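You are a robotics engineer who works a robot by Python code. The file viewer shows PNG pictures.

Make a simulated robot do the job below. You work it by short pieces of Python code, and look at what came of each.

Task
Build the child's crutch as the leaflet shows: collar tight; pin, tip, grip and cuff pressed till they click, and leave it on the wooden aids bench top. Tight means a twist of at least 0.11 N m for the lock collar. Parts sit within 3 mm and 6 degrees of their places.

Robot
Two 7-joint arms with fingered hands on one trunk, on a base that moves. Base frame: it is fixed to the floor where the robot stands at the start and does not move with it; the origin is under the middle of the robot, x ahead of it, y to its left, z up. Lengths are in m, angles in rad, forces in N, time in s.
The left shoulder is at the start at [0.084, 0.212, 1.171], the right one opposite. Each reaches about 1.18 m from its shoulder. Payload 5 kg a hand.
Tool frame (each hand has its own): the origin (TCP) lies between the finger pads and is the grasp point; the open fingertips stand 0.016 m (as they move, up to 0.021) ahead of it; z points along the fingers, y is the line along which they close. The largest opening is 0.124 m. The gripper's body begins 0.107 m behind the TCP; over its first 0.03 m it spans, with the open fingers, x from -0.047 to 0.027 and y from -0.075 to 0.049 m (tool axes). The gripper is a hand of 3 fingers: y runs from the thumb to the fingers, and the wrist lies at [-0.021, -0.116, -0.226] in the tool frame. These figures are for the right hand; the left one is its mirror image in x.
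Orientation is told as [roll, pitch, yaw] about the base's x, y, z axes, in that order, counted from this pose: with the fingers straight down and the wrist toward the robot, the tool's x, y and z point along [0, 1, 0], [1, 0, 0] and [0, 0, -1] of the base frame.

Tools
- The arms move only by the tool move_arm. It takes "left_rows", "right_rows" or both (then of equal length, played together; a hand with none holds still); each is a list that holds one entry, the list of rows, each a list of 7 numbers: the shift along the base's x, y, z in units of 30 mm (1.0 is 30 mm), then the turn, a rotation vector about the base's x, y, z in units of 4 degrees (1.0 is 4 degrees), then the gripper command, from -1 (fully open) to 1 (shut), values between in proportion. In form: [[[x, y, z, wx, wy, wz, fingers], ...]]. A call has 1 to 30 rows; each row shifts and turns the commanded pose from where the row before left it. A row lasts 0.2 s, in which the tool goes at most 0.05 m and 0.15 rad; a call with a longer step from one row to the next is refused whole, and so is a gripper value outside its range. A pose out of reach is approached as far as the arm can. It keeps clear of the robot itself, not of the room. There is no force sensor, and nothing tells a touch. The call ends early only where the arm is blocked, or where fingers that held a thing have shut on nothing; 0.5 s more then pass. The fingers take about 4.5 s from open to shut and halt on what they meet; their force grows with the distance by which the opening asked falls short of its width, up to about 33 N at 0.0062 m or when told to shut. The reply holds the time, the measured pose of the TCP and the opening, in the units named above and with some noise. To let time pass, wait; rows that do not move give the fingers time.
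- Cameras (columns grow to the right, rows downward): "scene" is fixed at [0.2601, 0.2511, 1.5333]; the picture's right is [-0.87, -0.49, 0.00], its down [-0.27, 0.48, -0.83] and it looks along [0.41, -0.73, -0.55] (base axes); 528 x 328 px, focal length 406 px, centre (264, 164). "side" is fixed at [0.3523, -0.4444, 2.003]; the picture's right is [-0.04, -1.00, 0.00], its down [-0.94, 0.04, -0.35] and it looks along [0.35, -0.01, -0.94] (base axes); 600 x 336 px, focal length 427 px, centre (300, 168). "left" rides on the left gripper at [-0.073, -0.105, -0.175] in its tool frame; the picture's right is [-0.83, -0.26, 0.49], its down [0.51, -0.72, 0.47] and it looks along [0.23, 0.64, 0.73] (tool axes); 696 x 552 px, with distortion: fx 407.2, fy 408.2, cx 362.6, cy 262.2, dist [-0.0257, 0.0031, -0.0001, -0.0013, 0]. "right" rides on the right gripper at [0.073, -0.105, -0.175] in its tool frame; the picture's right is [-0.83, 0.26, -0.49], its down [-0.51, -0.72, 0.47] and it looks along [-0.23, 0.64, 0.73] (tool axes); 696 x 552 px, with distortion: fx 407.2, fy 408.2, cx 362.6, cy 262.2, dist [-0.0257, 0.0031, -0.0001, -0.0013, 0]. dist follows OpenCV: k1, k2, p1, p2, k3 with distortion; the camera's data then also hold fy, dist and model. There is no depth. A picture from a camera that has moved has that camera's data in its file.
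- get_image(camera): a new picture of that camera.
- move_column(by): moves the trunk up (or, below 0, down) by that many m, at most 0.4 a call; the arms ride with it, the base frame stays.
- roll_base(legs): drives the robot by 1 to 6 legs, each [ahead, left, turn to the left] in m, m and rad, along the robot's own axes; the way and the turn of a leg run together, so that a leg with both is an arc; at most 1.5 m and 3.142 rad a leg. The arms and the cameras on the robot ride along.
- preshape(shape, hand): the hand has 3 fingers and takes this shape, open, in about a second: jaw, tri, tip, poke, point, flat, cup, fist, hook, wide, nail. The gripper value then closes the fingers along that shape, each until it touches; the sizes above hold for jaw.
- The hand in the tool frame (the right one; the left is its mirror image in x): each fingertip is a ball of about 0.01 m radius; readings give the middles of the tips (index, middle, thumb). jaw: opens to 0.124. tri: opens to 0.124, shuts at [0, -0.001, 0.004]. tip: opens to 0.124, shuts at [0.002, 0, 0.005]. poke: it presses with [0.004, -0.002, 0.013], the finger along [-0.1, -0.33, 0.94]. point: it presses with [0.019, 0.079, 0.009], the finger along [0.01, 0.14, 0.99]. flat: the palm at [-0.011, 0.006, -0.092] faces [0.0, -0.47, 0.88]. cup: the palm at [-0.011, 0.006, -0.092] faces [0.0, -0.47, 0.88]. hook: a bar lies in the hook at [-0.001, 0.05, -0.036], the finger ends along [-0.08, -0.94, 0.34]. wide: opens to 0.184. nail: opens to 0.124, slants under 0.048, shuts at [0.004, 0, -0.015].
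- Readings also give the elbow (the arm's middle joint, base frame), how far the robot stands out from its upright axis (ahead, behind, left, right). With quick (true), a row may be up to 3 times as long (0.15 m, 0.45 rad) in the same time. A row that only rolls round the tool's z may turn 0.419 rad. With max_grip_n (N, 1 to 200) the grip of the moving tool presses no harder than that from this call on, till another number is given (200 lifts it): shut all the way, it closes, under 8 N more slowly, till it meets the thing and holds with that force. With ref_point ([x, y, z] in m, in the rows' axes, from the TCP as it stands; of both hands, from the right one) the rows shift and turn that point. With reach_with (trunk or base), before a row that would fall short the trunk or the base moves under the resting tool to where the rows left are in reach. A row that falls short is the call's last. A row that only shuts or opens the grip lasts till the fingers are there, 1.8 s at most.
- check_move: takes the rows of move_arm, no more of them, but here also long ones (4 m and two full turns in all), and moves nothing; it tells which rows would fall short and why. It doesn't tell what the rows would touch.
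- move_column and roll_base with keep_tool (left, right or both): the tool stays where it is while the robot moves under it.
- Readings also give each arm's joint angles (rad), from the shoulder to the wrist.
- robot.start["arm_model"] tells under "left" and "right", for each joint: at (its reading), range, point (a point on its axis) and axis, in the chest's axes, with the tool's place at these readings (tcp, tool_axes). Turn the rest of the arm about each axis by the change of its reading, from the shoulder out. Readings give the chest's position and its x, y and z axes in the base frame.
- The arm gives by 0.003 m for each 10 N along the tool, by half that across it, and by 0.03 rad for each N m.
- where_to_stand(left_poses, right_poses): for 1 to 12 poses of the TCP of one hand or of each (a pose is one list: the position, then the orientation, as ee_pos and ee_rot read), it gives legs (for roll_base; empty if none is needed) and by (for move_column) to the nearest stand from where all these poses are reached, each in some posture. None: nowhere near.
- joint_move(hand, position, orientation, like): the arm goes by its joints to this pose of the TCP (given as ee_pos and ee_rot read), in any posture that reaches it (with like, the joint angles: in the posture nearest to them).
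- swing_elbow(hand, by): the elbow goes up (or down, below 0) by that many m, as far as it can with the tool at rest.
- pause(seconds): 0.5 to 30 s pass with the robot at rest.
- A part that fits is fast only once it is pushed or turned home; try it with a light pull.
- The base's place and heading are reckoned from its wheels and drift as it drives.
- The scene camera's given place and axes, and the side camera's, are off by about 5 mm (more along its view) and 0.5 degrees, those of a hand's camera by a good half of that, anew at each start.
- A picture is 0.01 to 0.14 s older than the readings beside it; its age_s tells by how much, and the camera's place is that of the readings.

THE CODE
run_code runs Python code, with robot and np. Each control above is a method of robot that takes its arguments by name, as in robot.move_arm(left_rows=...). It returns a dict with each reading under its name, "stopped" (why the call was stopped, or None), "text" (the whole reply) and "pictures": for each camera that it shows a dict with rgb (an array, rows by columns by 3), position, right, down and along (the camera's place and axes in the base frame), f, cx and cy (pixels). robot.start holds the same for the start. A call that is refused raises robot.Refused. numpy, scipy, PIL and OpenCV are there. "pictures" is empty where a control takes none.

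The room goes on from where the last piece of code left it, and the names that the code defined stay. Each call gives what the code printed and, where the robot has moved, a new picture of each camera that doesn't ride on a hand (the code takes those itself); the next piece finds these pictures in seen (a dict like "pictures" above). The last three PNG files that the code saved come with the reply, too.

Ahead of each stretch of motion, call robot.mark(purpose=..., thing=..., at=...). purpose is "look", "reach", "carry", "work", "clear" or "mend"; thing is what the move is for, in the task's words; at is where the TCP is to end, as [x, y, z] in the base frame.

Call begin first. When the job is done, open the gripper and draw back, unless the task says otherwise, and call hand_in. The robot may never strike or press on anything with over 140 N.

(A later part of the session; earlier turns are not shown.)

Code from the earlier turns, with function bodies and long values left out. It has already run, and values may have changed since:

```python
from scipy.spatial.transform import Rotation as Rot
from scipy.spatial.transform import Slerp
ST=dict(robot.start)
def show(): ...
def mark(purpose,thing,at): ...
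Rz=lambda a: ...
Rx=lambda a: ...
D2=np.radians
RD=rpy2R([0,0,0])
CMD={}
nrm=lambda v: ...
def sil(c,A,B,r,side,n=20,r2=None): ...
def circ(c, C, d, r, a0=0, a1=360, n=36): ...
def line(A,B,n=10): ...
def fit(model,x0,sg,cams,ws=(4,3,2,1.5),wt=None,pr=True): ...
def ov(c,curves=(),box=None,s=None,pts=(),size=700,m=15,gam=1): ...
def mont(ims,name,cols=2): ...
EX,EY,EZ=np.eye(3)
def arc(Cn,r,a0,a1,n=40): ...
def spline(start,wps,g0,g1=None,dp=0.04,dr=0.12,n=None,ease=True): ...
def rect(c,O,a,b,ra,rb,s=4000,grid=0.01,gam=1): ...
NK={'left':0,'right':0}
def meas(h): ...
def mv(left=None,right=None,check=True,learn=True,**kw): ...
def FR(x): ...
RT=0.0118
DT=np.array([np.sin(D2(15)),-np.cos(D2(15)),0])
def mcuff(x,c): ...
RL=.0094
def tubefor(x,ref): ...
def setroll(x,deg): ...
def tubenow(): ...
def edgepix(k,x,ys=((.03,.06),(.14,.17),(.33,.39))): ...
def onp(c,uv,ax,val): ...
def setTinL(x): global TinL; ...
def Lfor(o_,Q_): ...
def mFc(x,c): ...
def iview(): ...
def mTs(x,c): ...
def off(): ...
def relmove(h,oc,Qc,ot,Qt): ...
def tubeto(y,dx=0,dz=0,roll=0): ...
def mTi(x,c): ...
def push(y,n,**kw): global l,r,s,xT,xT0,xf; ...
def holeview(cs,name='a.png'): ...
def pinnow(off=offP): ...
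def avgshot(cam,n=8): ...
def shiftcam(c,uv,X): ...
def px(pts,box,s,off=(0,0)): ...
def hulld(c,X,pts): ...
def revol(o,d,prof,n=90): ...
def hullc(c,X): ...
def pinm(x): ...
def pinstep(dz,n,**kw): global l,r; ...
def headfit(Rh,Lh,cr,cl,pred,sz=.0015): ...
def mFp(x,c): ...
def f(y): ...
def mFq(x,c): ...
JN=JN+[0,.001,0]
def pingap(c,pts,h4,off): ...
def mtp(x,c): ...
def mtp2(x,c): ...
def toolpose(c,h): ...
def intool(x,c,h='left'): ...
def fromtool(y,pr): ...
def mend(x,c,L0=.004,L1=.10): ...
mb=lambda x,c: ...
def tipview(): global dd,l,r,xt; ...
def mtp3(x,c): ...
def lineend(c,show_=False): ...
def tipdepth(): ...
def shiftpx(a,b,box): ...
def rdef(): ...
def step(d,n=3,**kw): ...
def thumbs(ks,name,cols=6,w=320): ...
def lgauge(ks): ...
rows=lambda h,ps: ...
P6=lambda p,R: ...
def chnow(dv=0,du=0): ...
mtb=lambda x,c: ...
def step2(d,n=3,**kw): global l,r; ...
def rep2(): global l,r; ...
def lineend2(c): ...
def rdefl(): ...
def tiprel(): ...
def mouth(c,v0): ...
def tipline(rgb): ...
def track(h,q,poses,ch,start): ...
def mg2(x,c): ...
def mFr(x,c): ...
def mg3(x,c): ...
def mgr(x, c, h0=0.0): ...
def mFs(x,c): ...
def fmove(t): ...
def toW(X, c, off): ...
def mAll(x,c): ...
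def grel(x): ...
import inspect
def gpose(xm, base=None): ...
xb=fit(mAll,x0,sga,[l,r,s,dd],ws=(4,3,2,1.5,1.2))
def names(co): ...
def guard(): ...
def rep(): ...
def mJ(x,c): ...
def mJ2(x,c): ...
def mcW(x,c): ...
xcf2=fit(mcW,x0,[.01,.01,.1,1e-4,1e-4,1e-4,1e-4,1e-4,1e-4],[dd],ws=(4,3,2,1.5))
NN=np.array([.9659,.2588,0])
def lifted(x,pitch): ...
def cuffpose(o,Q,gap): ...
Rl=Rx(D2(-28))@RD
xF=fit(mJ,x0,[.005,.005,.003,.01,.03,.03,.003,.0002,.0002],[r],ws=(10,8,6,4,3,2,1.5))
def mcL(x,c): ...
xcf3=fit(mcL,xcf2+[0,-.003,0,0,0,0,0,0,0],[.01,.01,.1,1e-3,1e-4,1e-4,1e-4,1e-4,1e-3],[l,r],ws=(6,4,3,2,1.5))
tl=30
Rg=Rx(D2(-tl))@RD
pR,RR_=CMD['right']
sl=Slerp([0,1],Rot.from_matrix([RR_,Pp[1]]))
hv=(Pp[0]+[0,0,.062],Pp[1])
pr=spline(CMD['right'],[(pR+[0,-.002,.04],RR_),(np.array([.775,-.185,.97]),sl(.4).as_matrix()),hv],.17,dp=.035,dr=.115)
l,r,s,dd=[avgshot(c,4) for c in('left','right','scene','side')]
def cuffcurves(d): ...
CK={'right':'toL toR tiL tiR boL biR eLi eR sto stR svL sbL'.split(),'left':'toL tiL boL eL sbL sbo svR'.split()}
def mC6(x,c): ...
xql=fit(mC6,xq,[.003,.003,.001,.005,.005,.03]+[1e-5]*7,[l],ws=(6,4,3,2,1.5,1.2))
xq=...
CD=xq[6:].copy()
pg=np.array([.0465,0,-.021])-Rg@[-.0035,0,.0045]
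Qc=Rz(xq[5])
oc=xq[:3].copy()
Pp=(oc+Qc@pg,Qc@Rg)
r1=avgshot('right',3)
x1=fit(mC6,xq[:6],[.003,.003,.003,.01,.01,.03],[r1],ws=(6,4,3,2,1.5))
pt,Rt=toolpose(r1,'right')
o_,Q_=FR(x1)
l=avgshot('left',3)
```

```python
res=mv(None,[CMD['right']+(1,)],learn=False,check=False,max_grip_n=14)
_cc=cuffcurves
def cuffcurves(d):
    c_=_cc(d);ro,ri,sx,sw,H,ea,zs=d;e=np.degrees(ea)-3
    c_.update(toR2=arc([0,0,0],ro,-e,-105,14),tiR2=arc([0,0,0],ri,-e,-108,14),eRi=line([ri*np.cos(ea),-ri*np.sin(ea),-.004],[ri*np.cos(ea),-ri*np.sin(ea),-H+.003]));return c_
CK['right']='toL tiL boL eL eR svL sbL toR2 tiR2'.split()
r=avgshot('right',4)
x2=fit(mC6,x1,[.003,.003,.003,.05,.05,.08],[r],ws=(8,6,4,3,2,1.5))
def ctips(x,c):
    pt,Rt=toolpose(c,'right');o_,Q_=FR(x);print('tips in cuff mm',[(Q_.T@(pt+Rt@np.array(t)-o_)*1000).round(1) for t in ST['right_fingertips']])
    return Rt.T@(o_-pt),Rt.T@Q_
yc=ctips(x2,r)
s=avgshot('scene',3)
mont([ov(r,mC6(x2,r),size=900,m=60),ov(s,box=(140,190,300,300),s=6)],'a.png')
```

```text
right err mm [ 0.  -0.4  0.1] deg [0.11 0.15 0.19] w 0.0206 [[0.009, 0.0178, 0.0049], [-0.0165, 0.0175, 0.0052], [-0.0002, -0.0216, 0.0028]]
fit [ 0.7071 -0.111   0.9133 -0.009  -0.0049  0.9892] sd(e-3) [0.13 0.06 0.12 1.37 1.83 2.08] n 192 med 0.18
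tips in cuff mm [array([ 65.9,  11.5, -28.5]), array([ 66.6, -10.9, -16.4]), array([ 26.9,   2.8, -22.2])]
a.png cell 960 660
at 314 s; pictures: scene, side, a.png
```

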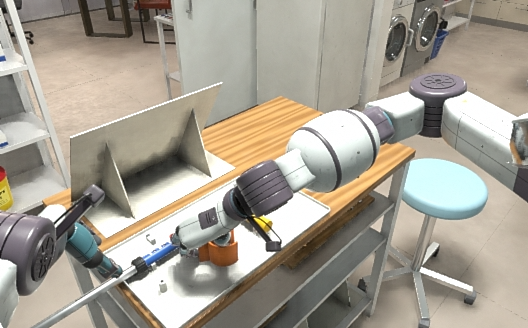

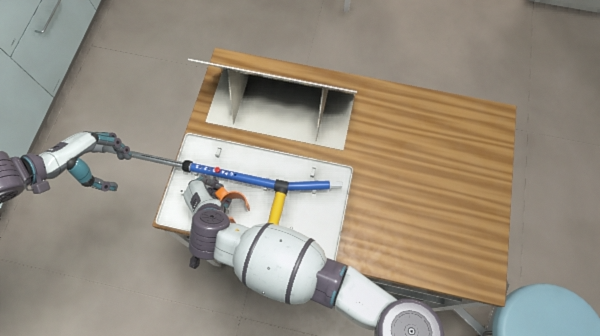

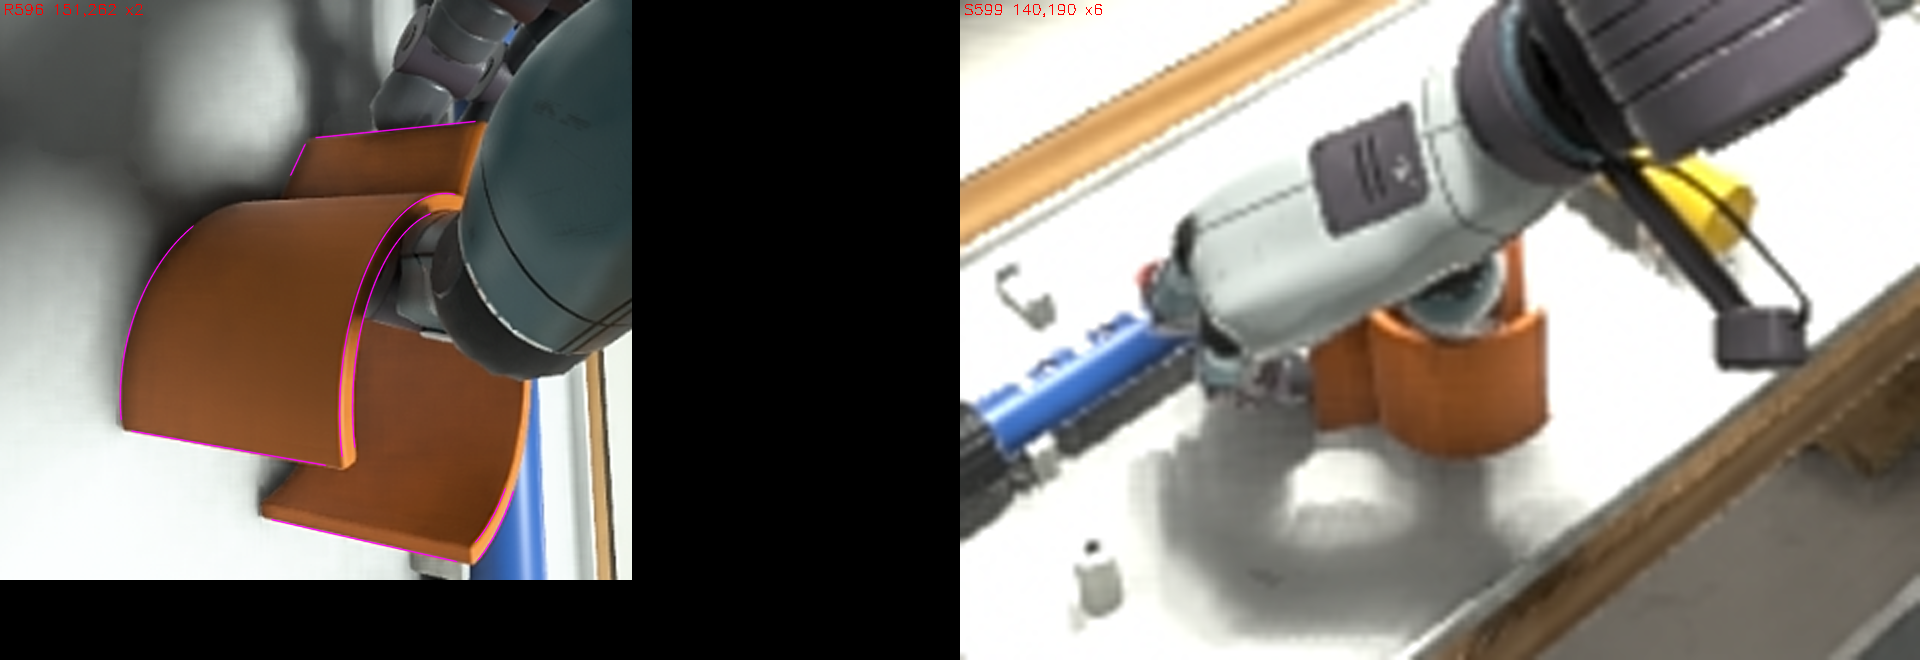

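```python
res=mv(None,[CMD['right']+(1,)],learn=False,check=False,max_grip_n=200)
r=avgshot('right',4)
x2=fit(mC6,x2,[.003,.003,.003,.05,.05,.08],[r],ws=(8,6,4,3,2,1.5));yc=ctips(x2,r)
# frame pose now (left camera + side)
def mFr(x,c):
    o,Q=FR(x[:6]);g=lambda v:o+Q@v;f=lambda y:o+Q[:,1]*y
    cs=[sil(c,f(-.15),f(-.25),RT,s_,14) for s_ in(1,-1)]+[sil(c,g(JN+DT*.03),g(JN+DT*.125),RT,s_,14) for s_ in(1,-1)]+[circ(c,g(JN+DT*.13),Q@DT,RT,-60,60,6),circ(c,f(-.2578),Q[:,1],.0162,-50,50,6)]
    return [toW(X,c,xb[11:]) for X in cs]
xG=fit(mFr,np.r_[xF[:2],.8775,-.001,xF[4:6]],[.002,.002,1e-4,1e-3,1e-3,.01],[dd],ws=(3,2,1.5))
mont([ov(r,mC6(x2,r),size=900,m=60),ov(dd,mFr(xG,dd),size=900)],'a.png')
```

```text
right err mm [ 0.2 -0.5 -0. ] deg [0.11 0.15 0.19] w 0.017 [[0.0069, 0.0174, 0.005], [-0.0144, 0.0177, 0.0053], [0.0016, -0.0218, 0.0033]]
fit [ 0.7067 -0.1109  0.9132 -0.0081 -0.005   0.9718] sd(e-3) [0.13 0.06 0.12 1.4  1.88 2.2 ] n 191 med 0.17
tips in cuff mm [array([ 65.5,  10.1, -27.6]), array([ 66.9,  -8.6, -17.5]), array([ 26.6,   3.9, -23.5])]
fit [ 0.7963  0.0577  0.8775 -0.001   0.0589 -0.0112] sd(e-3) [0.88 0.58 0.1  1.   1.   3.17] n 73 med 0.15
a.png cell 868 580
at 315 s; pictures: scene, side, a.png
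```

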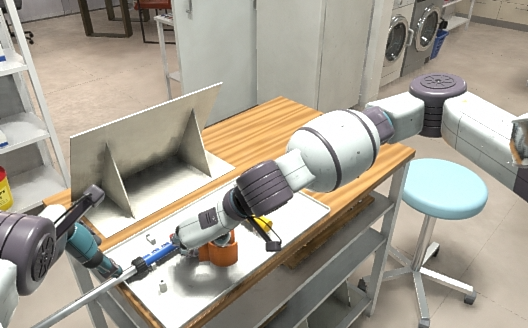

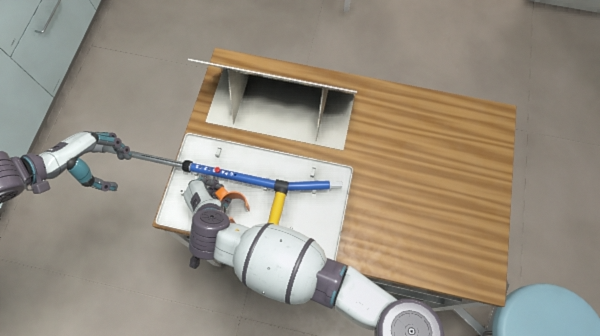

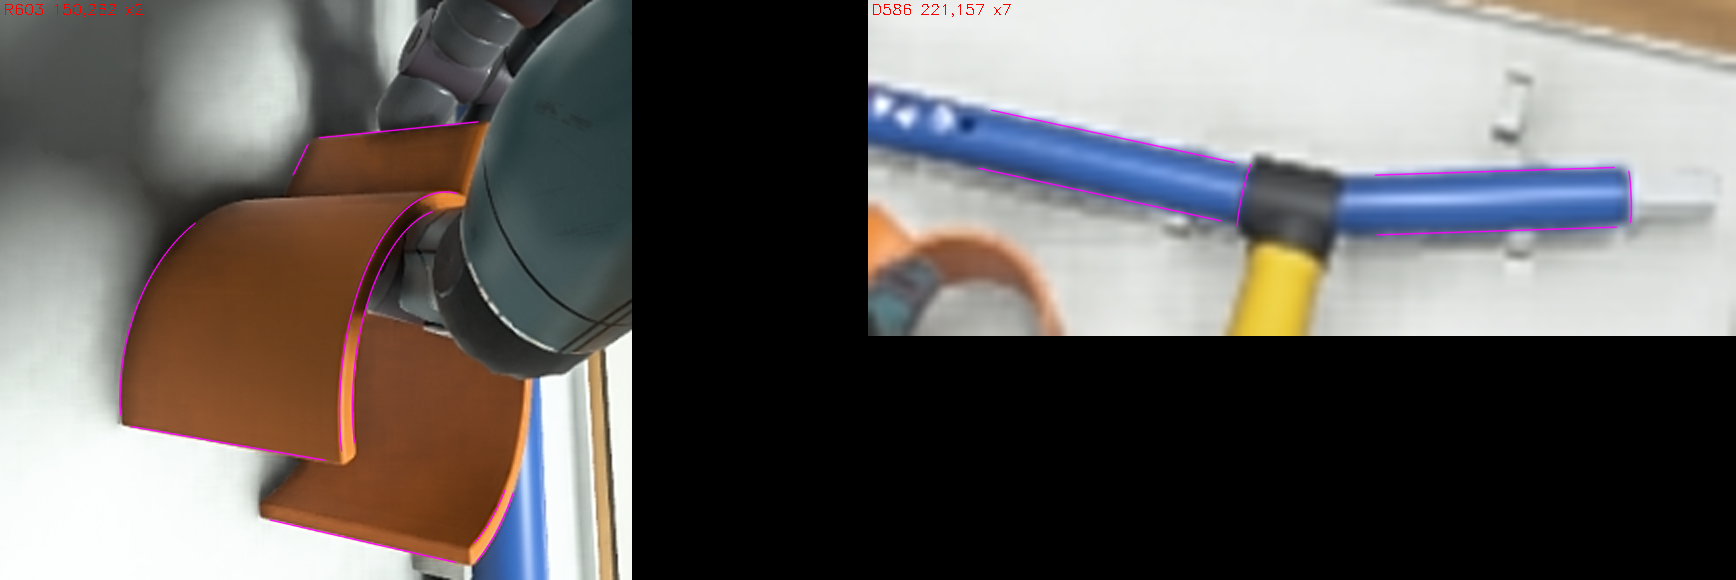

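```python
xfl=np.array([.797,.057,.8775,0,.06,-.011]);oL,QL=lifted(xfl,4.5)
NN=nrm(NN);DTn=nrm(DT);QC=np.c_[NN,np.cross(DTn,NN),DTn];SC=.048
def cuffpose(o,Q,gap): return o+Q@(JN+DTn*(.13+gap+CD[4])-NN*SC),Q@QC
def tcp_for(cp,y): R=cp[1]@y[1].T;return cp[0]-R@y[0],R
Pre=tcp_for(cuffpose(oL,QL,.06),yc)
pR,RR_=CMD['right'];sl=Slerp([0,1],Rot.from_matrix([RR_,Pre[1]]))
pr=spline(CMD['right'],[(pR+[0,-.005,.05],RR_),(np.array([.765,-.20,.995]),sl(.4).as_matrix()),(Pre[0]+[-.01,.025,.06],sl(.95).as_matrix()),Pre],1,dp=.035,dr=.11)
cpts=np.vstack([arc([0,0,z],.0377,-137,137,20) for z in(0,-.06)]+[[[.0585,y,z] for y in(-.013,.013) for z in(0,-.06)]])
o,Q=FR(xfl);fp=np.vstack([line([0,0,0],JN,40),line(JN,JN+DT*.165,30),line(JN,JN-EX*.125,20)])@Q.T+o
for p,R,g in pr:
    W_=cpts@(R@yc[1]).T+p+R@yc[0];print(p.round(3),'low %.3f'%W_[:,2].min(),'dist to frame axis %.3f'%np.linalg.norm(W_[:,None]-fp[None],axis=2).min(),'umax %.3f'%W_[:,0].max())
RLg=Rz(xfl[5])@Rl;PLg=(o+Q@[0,-.205,0]+[.0005,0,.003],RLg);Lh=(PLg[0]+[0,.015,.05],RLg)
pl=[CMD['left']+(.05,)]*5+spline(CMD['left'],[(Lh[0]+[-.015,.07,.06],RLg),Lh],.05,.2,n=len(pr)-5)
print(len(pr),PLg[0]);guard()
```

```text
[ 0.729 -0.069  0.921] low 0.880 dist to frame axis 0.045 umax 0.751
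[ 0.729 -0.072  0.942] low 0.901 dist to frame axis 0.051 umax 0.751
[ 0.73  -0.077  0.953] low 0.910 dist to frame axis 0.057 umax 0.751
[ 0.732 -0.086  0.963] low 0.916 dist to frame axis 0.063 umax 0.754
[ 0.736 -0.101  0.972] low 0.921 dist to frame axis 0.063 umax 0.758
[ 0.741 -0.12   0.981] low 0.926 dist to frame axis 0.057 umax 0.764
[ 0.748 -0.144  0.988] low 0.930 dist to frame axis 0.052 umax 0.772
[ 0.756 -0.169  0.993] low 0.932 dist to frame axis 0.051 umax 0.780
[ 0.763 -0.195  0.995] low 0.933 dist to frame axis 0.053 umax 0.787
[ 0.772 -0.22   0.995] low 0.931 dist to frame axis 0.058 umax 0.795
[ 0.781 -0.249  0.994] low 0.930 dist to frame axis 0.068 umax 0.804
[ 0.792 -0.279  0.993] low 0.930 dist to frame axis 0.073 umax 0.814
[ 0.803 -0.309  0.992] low 0.930 dist to frame axis 0.072 umax 0.824
[ 0.813 -0.337  0.989] low 0.930 dist to frame axis 0.072 umax 0.833
[ 0.823 -0.362  0.987] low 0.930 dist to frame axis 0.071 umax 0.842
[ 0.831 -0.383  0.984] low 0.931 dist to frame axis 0.070 umax 0.849
[ 0.838 -0.401  0.981] low 0.931 dist to frame axis 0.069 umax 0.854
[ 0.843 -0.415  0.977] low 0.931 dist to frame axis 0.069 umax 0.858
[ 0.847 -0.426  0.966] low 0.922 dist to frame axis 0.061 umax 0.863
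[ 0.851 -0.434  0.942] low 0.900 dist to frame axis 0.044 umax 0.866
[ 0.854 -0.442  0.917] low 0.875 dist to frame axis 0.032 umax 0.869
21 [ 0.7952 -0.148   0.8806]
at 315 s; pictures: none, as the robot has not moved
```

```python
mark('carry','cuff',Pre[0])
res=mv(pl,pr)
l,r,s,dd=[avgshot(c,4) for c in('left','right','scene','side')];show()
def x6(o,Q): return np.r_[o,Rot.from_matrix(Q).as_rotvec()]
def cuff_from(y,c): pt,Rt=toolpose(c,'right');return x6(pt+Rt@y[0],Rt@y[1])
x3=fit(mC6,cuff_from(yc,r),[.002,.002,.002,.03,.03,.03],[r],ws=(6,4,3,2,1.5));yc=ctips(x3,r)
mont([l['rgb'],r['rgb'],ov(s,box=(150,110,390,270),s=3),ov(dd,box=(180,110,450,280),s=3)],'a.png')
```

```text
left err mm [-0.8 -0.2 -1.1] deg [ 0.04 -0.07 -0.42] w 0.0486 [[-0.008, 0.033, 0.0049], [0.0152, 0.0343, 0.0045], [0.0005, -0.0353, 0.0036]]
right err mm [-0.6 -0.4 -1.8] deg [-0.29 -0.01  0.37] w 0.0161 [[0.0076, 0.0177, 0.0043], [-0.0166, 0.017, 0.0053], [-0.0007, -0.0213, 0.0029]]
t 320.6 stopped None base [-0.0361, -0.0769, -0.272] chest [0.0301, -0.094, 1.1826]
left [ 0.7941 -0.1323  0.9295] [-28.   -0.1  -1. ] w 0.0486 q [2.217, 0.646, -1.803, 1.817, 0.993, -0.785, 1.628] elb [0.4792 0.3785 1.2011]
right [ 0.8529 -0.4425  0.9141] [57.1  1.1 15. ] w 0.0161 q [1.751, 0.935, -1.248, 1.059, 2.461, -1.044, -0.183] elb [ 0.3546 -0.664   1.0692]
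fit [ 0.8116 -0.4741  0.914   1.4798  0.2601  0.1492] sd(e-3) [0.06 0.14 0.15 1.25 2.47 2.  ] n 193 med 0.32
tips in cuff mm [array([ 65.3,  11.1, -26.9]), array([ 65.9, -10.6, -16.1]), array([ 26.8,   2.1, -21.8])]
a.png cell 810 552
at 321 s; pictures: scene, side, a.png
```

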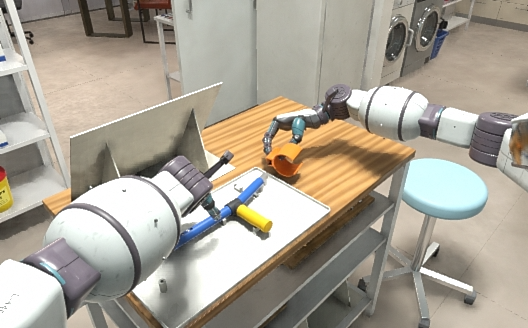

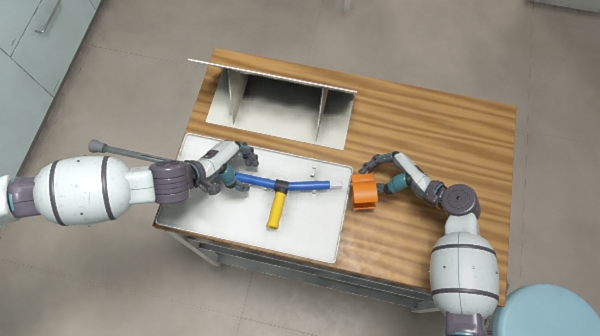

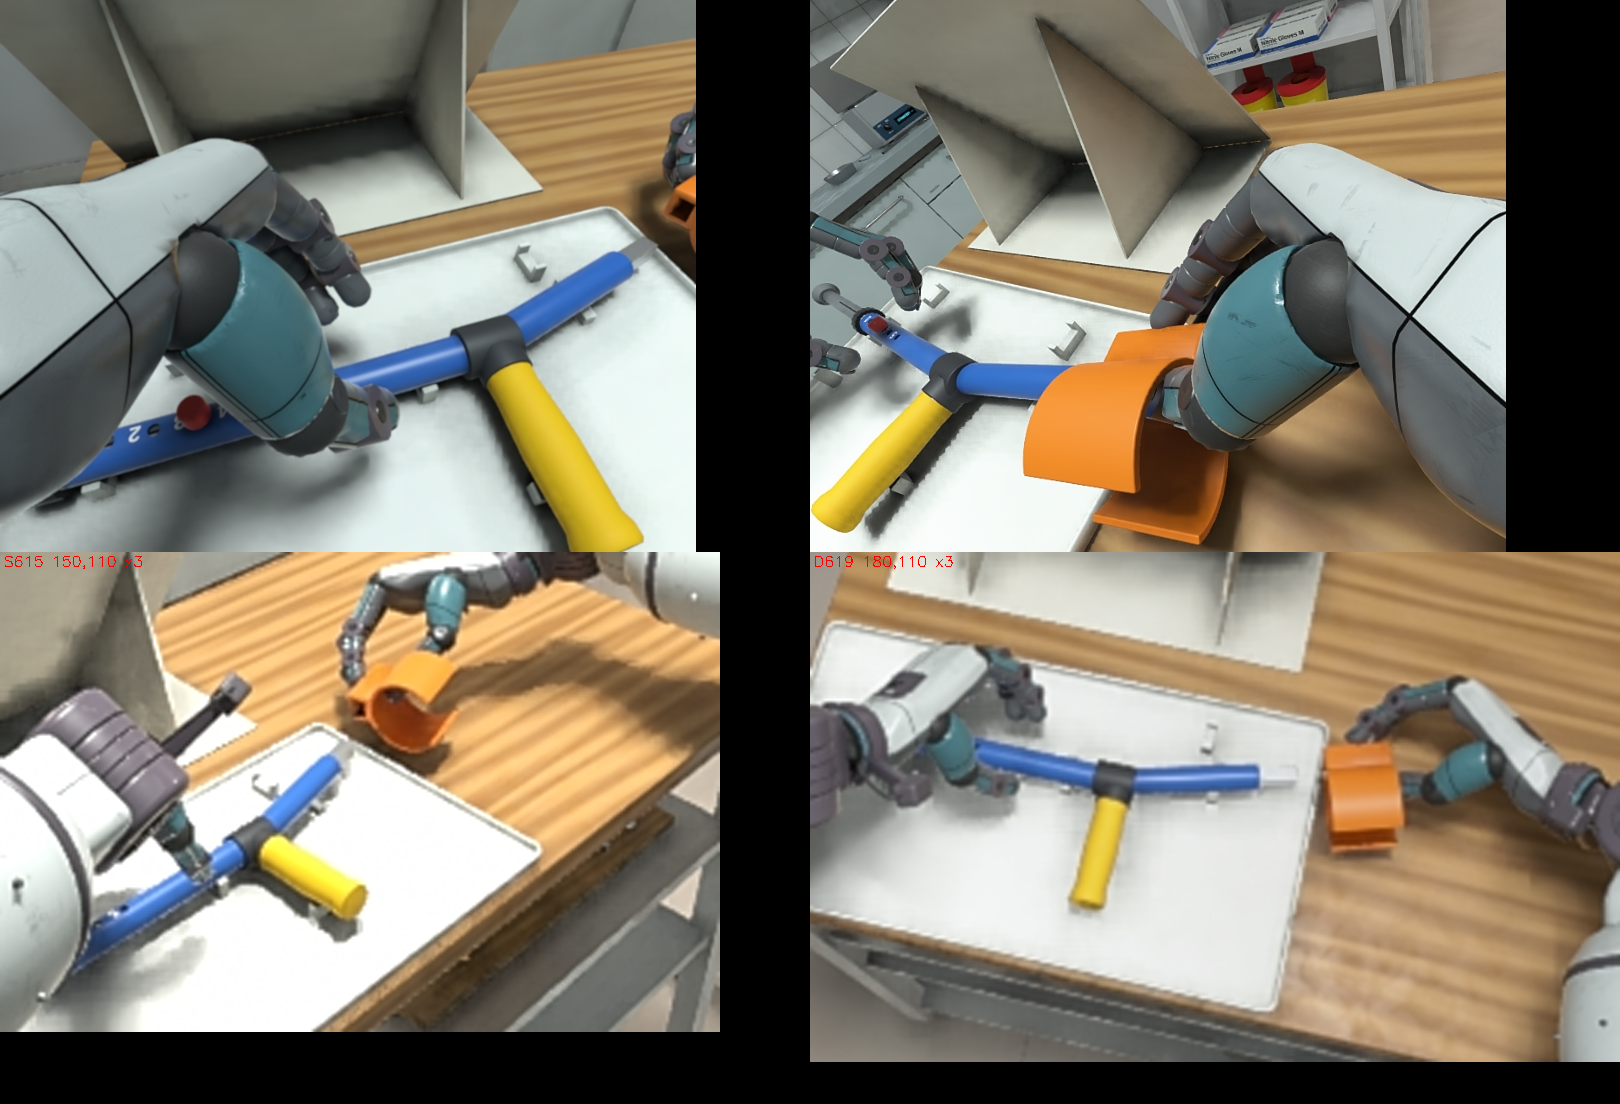

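```python
PG=np.array([.006,.0085,.035])
def framecurves(x,c):
    o,Q=FR(x[:6]);g=lambda v:o+Q@v;f=lambda y:o+Q[:,1]*y;d=-Q[:,0];m=g(JN)+d*.0237;n=c['name'];t=lambda s_,a=0,b=0:g(JN+DTn*s_+NN*a+EZ*b)
    D={}
    for s_,k in((1,'a'),(-1,'b')):
        D['main'+k]=sil(c,f(-.228),f(-.252),RT,s_,8);D['mainl'+k]=sil(c,f(-.205),f(-.252),RT,s_,12);D['low'+k]=sil(c,f(-.056),f(-.082),RT,s_,8)
        D['top'+k]=sil(c,t(.032),t(.125),RT,s_,20);D['tops'+k]=sil(c,t(.032),t(.085),RT,s_,14)
        D['g1'+k]=sil(c,m+d*.012,m+d*.042,.0146,s_,10,.0159);D['g2'+k]=sil(c,m+d*.046,m+d*.07,.0159,s_,8,.0149)
        D['lt'+k]=sil(c,f(.03),f(.22),RL,s_,14)
    D['jl']=circ(c,f(-.2578),Q[:,1],.0162,-60,60,10);D['jr']=circ(c,f(-.3008),Q[:,1],.0162,-60,60,10);D['end']=circ(c,t(.13),Q@DTn,RT,-70,70,10);D['gm']=circ(c,m,d,.0144,-70,70,10)
    D['pfar']=line(t(.143,PG[0],PG[1]),t(.163,PG[0],PG[1]),8);D['pnear']=line(t(.14,-PG[0],-PG[1]),t(.163,-PG[0],-PG[1]),8);D['pmid']=line(t(.135,-PG[0],PG[1]),t(.163,-PG[0],PG[1]),8);D['pend']=line(t(.13+PG[2],-.005,PG[1]),t(.13+PG[2],.005,PG[1]),4)
    return D
FK={'left':'mainla mainlb topa topb g1a g1b g2a g2b jr end gm'.split(),'right':'mainla mainlb topsa topsb g1a g1b g2a g2b gm jl'.split(),'side':'mainla mainlb topa topb g1a g1b g2a g2b end'.split(),'scene':'topa topb g1a g1b g2a g2b end'.split()}
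def mF6(x,c):
    D=framecurves(x,c);return [D[k] for k in FK[c['name']]]
xH=fit(mF6,xfl,[.003,.003,.001,.003,.03,.01],[l],ws=(6,4,3,2,1.5))
xHr=fit(mF6,xfl,[.003,.003,.001,.003,.03,.01],[r],ws=(6,4,3,2,1.5))
o_,Q_=FR(x3);D_=framecurves(xH,l)
mont([ov(l,mF6(xH,l),size=900),ov(r,mF6(xHr,r)+mC6(x3,r),size=900),ov(l,[D_[k] for k in('pfar','pnear','pmid','pend')],box=(600,170,696,290),s=7,gam=.7),rect(l,o_-Q_[:,2]*CD[4],Q_[:,0],Q_[:,1],(.025,.07),(-.022,.022),s=18000,grid=.005,gam=.5)],'a.png')
```

```text
fit [ 0.797   0.0564  0.8788 -0.0018  0.0652 -0.0096] sd(e-3) [0.46 0.33 0.75 1.83 4.79 1.14] n 128 med 0.3
fit [ 0.7976  0.0549  0.8789 -0.0029  0.058  -0.0151] sd(e-3) [0.75 1.29 0.74 2.42 4.07 2.64] n 107 med 0.33
a.png cell 858 858
at 321 s; pictures: a.png
```

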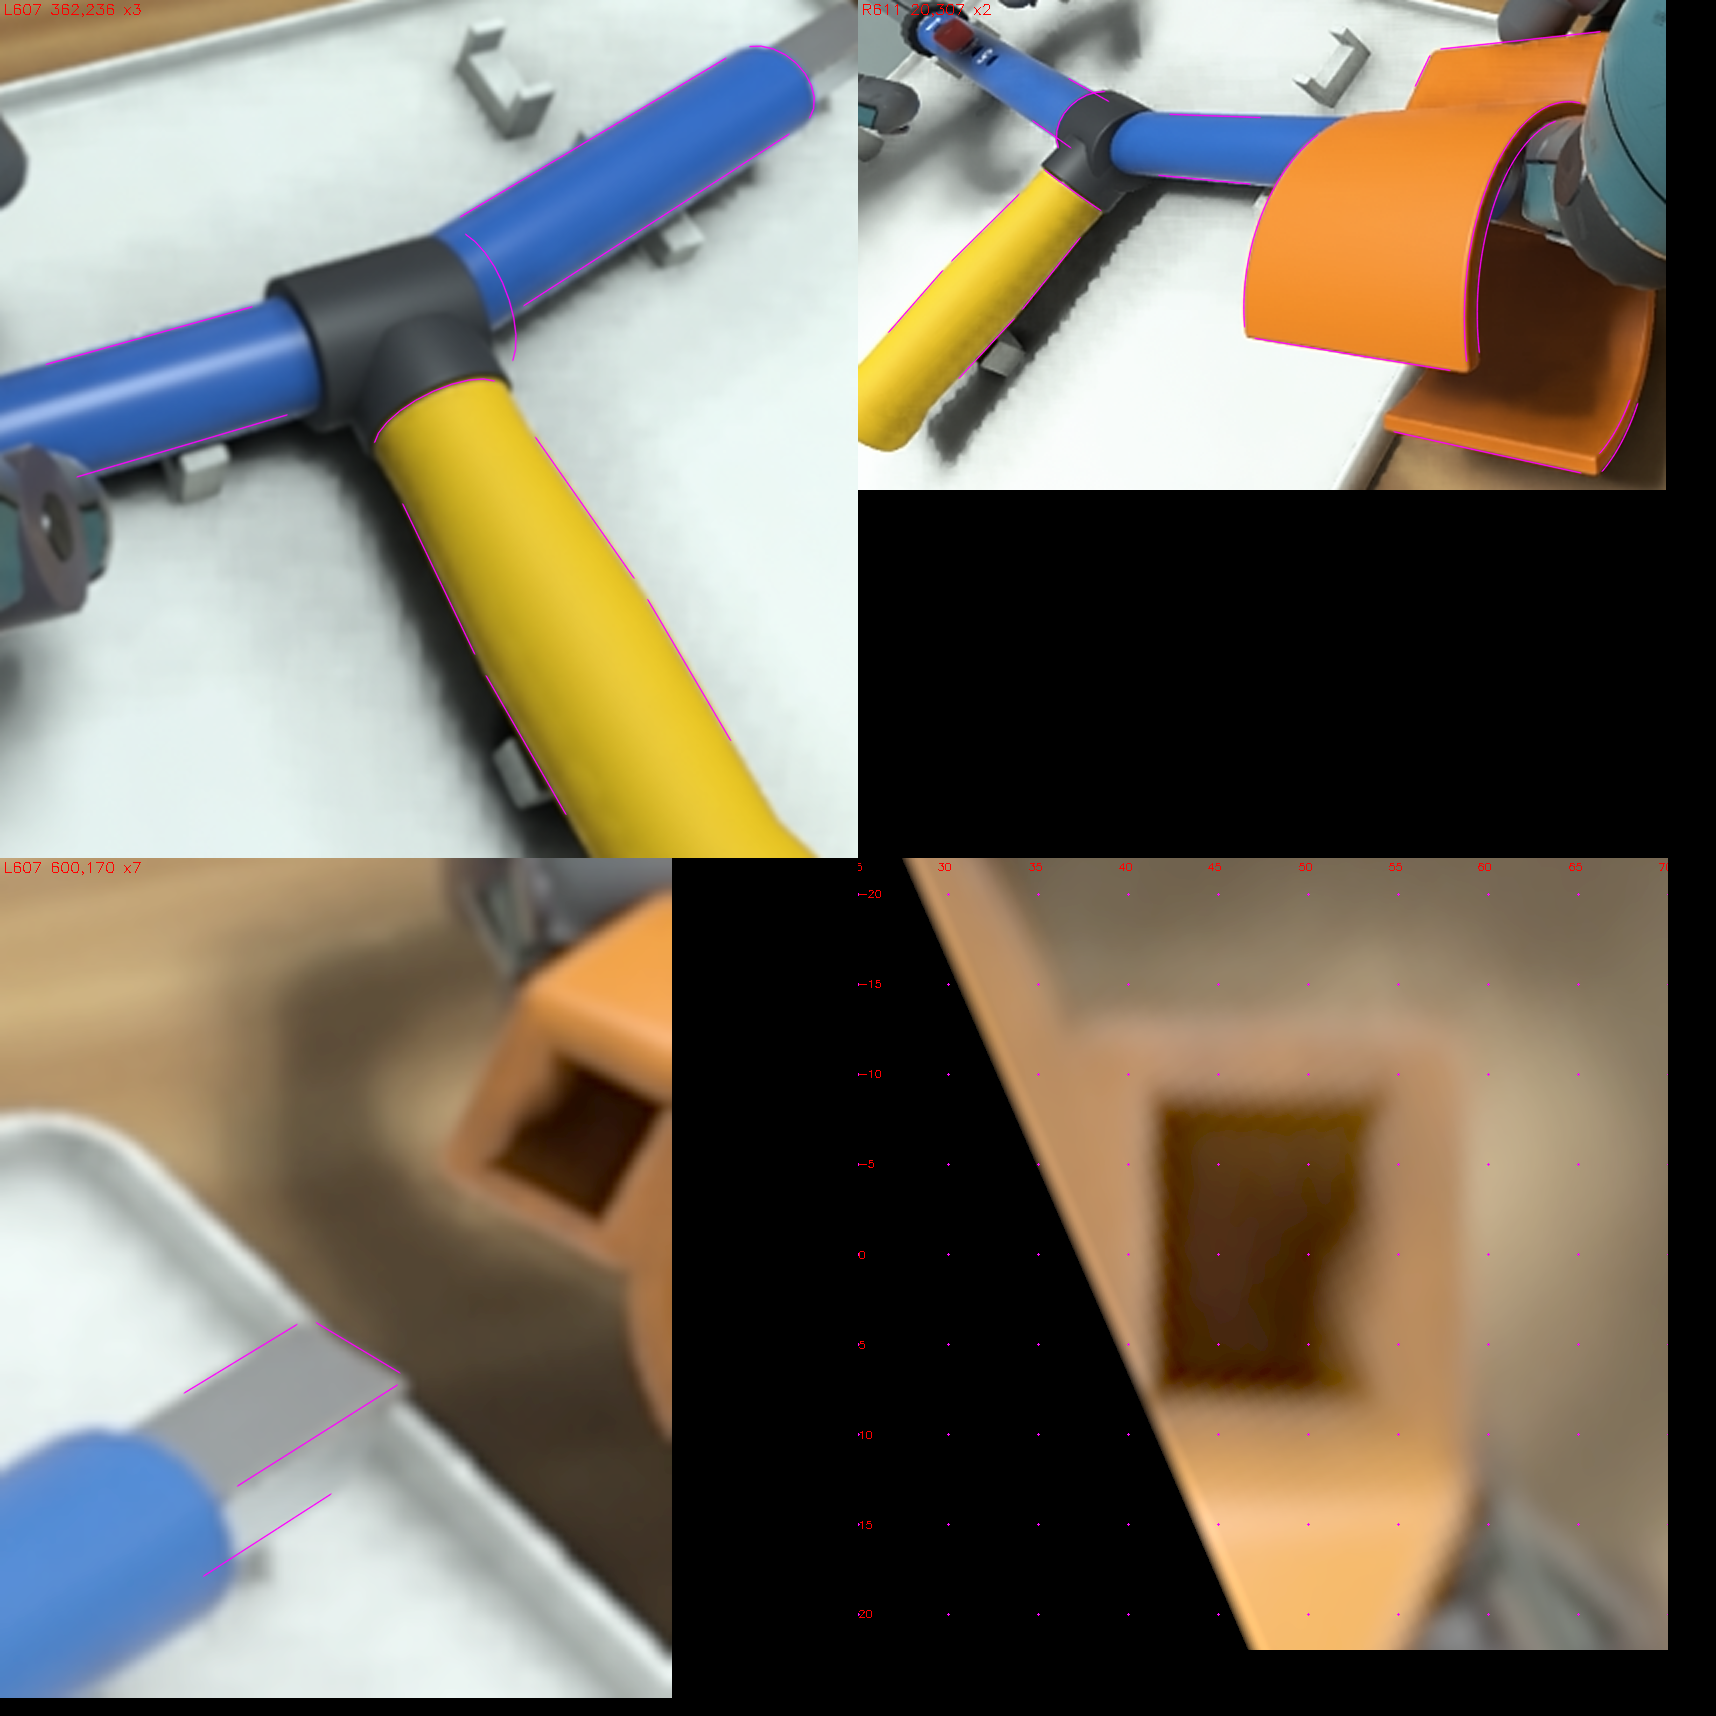

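```python
FK['left'].remove('jr');FK['right'].remove('jl')
mark('reach','frame',PLg[0])
PLg=(np.array([.7955,-.148,.8812]),RLg)
res=mv(spline(CMD['left'],[(PLg[0]+[0,.004,.02],RLg),PLg],.2,.25,dp=.016),None)
res=mv([CMD['left']+(1,)],None,learn=False,check=False,max_grip_n=14)
l,r,s,dd=[avgshot(c,4) for c in('left','right','scene','side')];show()
FK['left']='maina mainb topa topb g1a g1b g2a g2b end gm'.split();FK['right']='topsa topsb g1a g1b g2a g2b gm'.split()
xH=fit(mF6,xH,[.003,.003,.001,.01,.05,.02],[l,r],ws=(8,6,4,3,2,1.5))
mont([ov(l,mF6(xH,l),box=(0,0,696,552),s=1),ov(r,mF6(xH,r),box=(0,240,350,552),s=2),ov(s,box=(150,110,390,270),s=3),ov(dd,box=(180,110,450,280),s=3)],'a.png')
```

```text
left err mm [-0.   0.5 -0.2] deg [ 0.09 -0.11  0.14] w 0.046 [[-0.0083, 0.0331, 0.0054], [0.0156, 0.0326, 0.0051], [-0.0006, -0.0338, 0.0046]]
left err mm [ 0.1  0.1 -0.6] deg [ 0.06 -0.07  0.1 ] w 0.0215 [[-0.0081, 0.0197, 0.0047], [0.0167, 0.0193, 0.0035], [0.0005, -0.0191, 0.0037]]
t 324.5 stopped None base [-0.0361, -0.0769, -0.272] chest [0.0304, -0.0944, 1.1842]
left [ 0.7954 -0.1476  0.8808] [-28.   -0.1  -0.5] w 0.0215 q [2.14, 0.609, -1.813, 1.787, 0.888, -0.77, 1.696] elb [0.4871 0.3678 1.1726]
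right [ 0.8531 -0.4426  0.9144] [57.1  1.1 14.8] w 0.0163 q [1.747, 0.934, -1.246, 1.058, 2.461, -1.042, -0.187] elb [ 0.3537 -0.6621  1.069 ]
fit [ 0.7958  0.0565  0.8792  0.0004  0.0624 -0.0074] sd(e-3) [0.35 0.09 0.68 2.   2.47 1.01] n 187 med 0.25
a.png cell 810 624
at 324 s; pictures: scene, side, a.png
```

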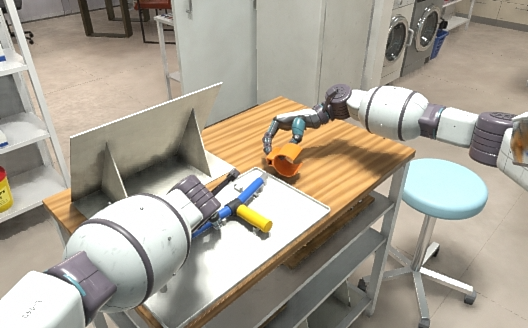

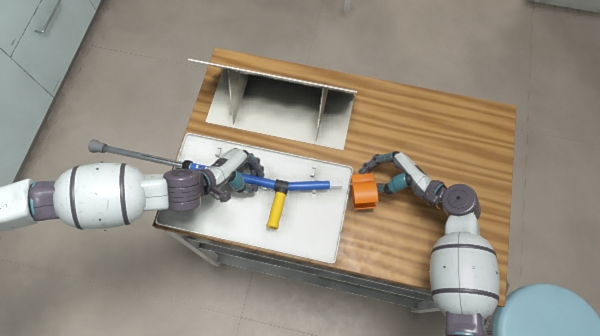

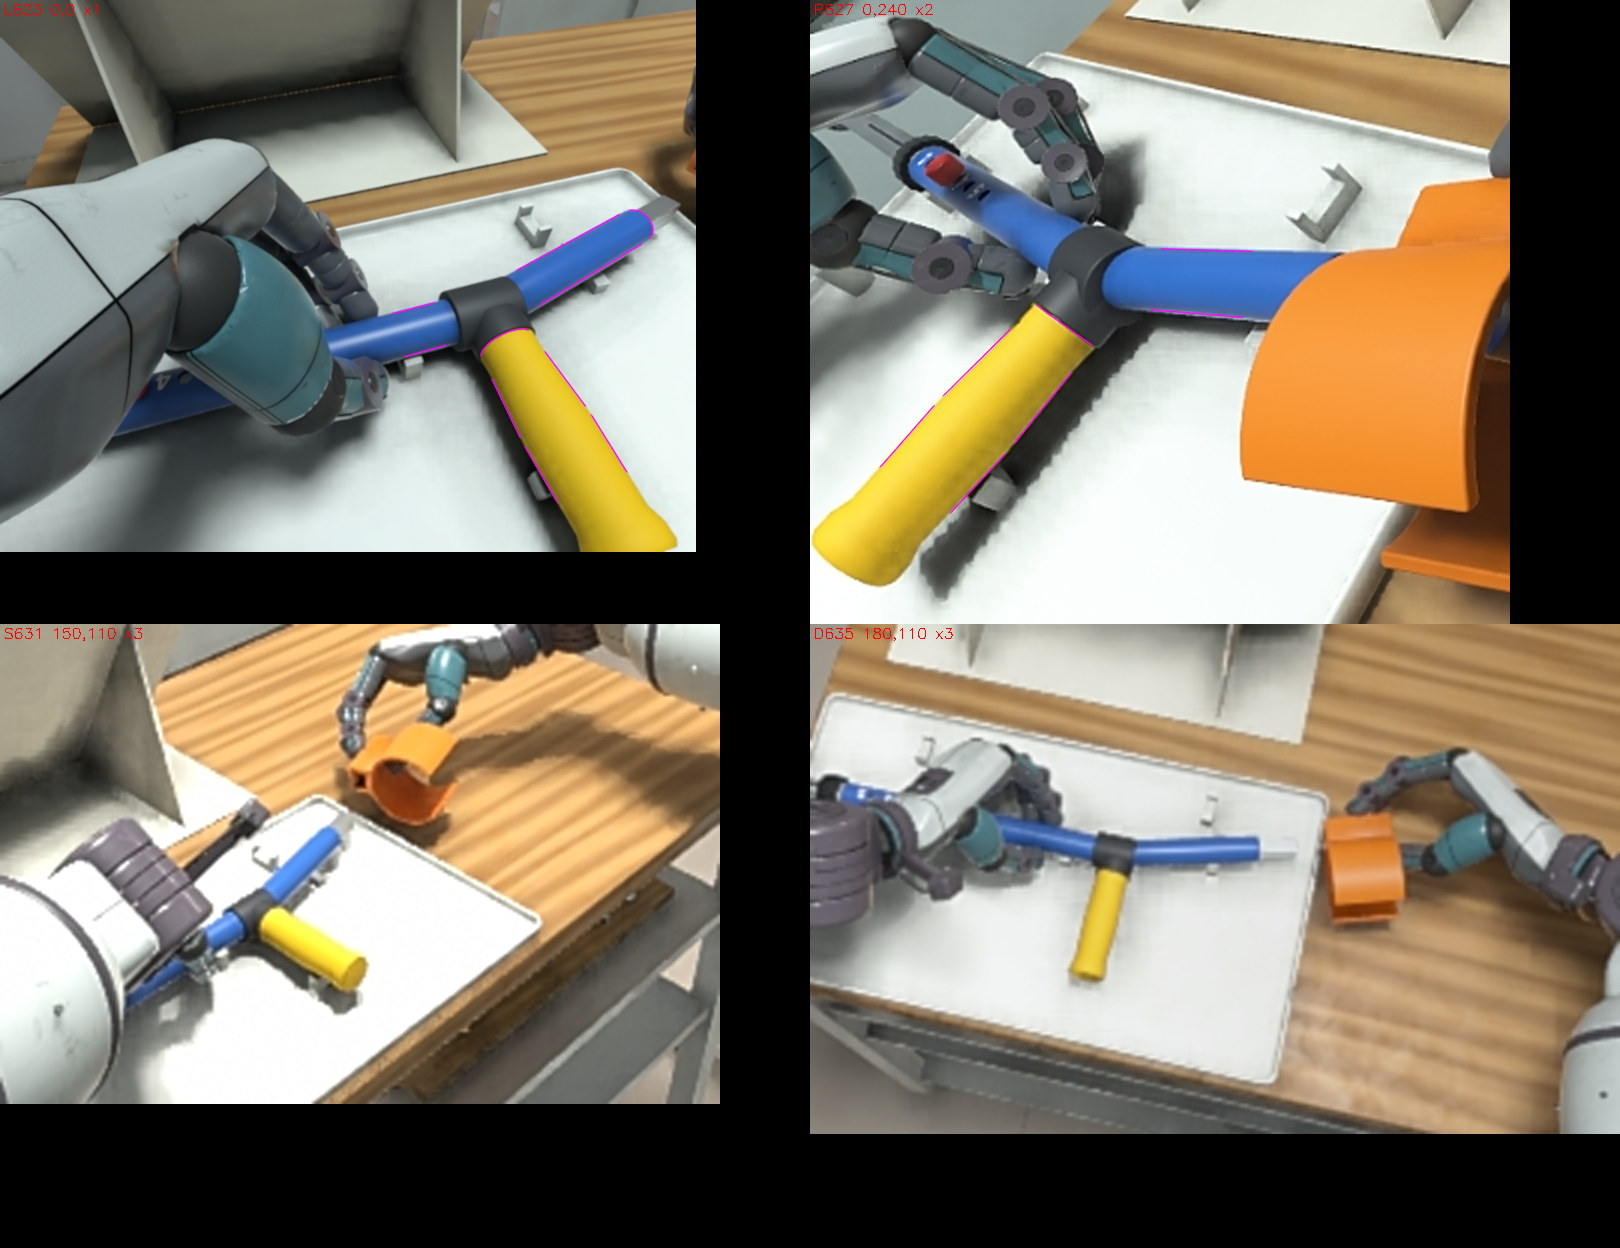

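```python
o,Q=FR(xH);pv=o+Q@[0,-.027,-RT];pL,RL_=CMD['left'];hx=nrm(np.cross(Q[:,1],EZ))
def liftL(t): M=Rot.from_rotvec(-hx*D2(4.5)*t).as_matrix();return (pv+M@(pL-pv)+[0,0,.0007*t],M@RL_,1)
mark('carry','frame',liftL(1)[0])
res=mv([CMD['left']+(1,)]+[liftL(t) for t in(.15,.4,.65,.87,1)],None,learn=False,max_grip_n=200)
l,r,s,dd=[avgshot(c,4) for c in('left','right','scene','side')];show()
M=Rot.from_rotvec(-hx*D2(4.5)).as_matrix()
xI=fit(mF6,x6(pv+M@(o-pv),M@Q),[.003,.003,.002,.02,.08,.02],[l,r],ws=(12,8,6,4,3,2,1.5))
x3=fit(mC6,cuff_from(yc,r),[.002,.002,.002,.03,.03,.03],[r],ws=(6,4,3,2,1.5));yc=ctips(x3,r)
def crel(xf_,xc):
    o,Q=FR(xf_);oc,Qc=FR(xc);B=Q@QC;e=B.T@(oc+Qc@[SC,0,-CD[4]]-(o+Q@(JN+DTn*.13)))
    print('mouth rel. peg root (in-plane, up, gap) mm',(e*1000).round(2),'rot deg',np.degrees(Rot.from_matrix(B.T@Qc).as_rotvec()).round(2));return e
crel(xI,x3)
mont([ov(l,mF6(xI,l),box=(0,0,696,552),s=1),ov(r,mF6(xI,r),box=(0,240,350,552),s=2),ov(s,box=(150,110,390,270),s=3),ov(dd,box=(80,110,400,280),s=3)],'a.png')
```

```text
left err mm [-1.4 -0.3 -0.2] deg [ 0.06  0.13 -0.03] w 0.018 [[-0.008, 0.0188, 0.0048], [0.0145, 0.0193, 0.0042], [0.0005, -0.0191, 0.0037]]
t 326.1 stopped None base [-0.0361, -0.0769, -0.272] chest [0.0305, -0.0943, 1.1842]
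left [ 0.7929 -0.1459  0.8959] [-32.4   0.1  -0.6] w 0.018 q [2.124, 0.644, -1.782, 1.801, 0.899, -0.717, 1.702] elb [0.4833 0.3782 1.1654]
right [ 0.8532 -0.4426  0.9144] [57.1  1.1 14.8] w 0.0163 q [1.747, 0.934, -1.246, 1.058, 2.461, -1.042, -0.187] elb [ 0.3537 -0.6621  1.069 ]
fit [ 0.797   0.057   0.8782 -0.0749  0.0376 -0.0206] sd(e-3) [0.38 0.13 0.83 2.46 2.72 1.16] n 179 med 0.22
fit [ 0.812  -0.4744  0.9136  1.4809  0.2563  0.1688] sd(e-3) [0.06 0.13 0.15 1.22 2.34 1.95] n 194 med 0.32
tips in cuff mm [array([ 64.7,   9.5, -27.7]), array([ 65.6,  -8.9, -15.9]), array([ 27. ,   2.4, -21.8])]
mouth rel. peg root (in-plane, up, gap) mm [ 5.04 -4.71 59.86] rot deg [-0.52  1.88 -0.52]
a.png cell 960 624
at 326 s; pictures: scene, side, a.png
```

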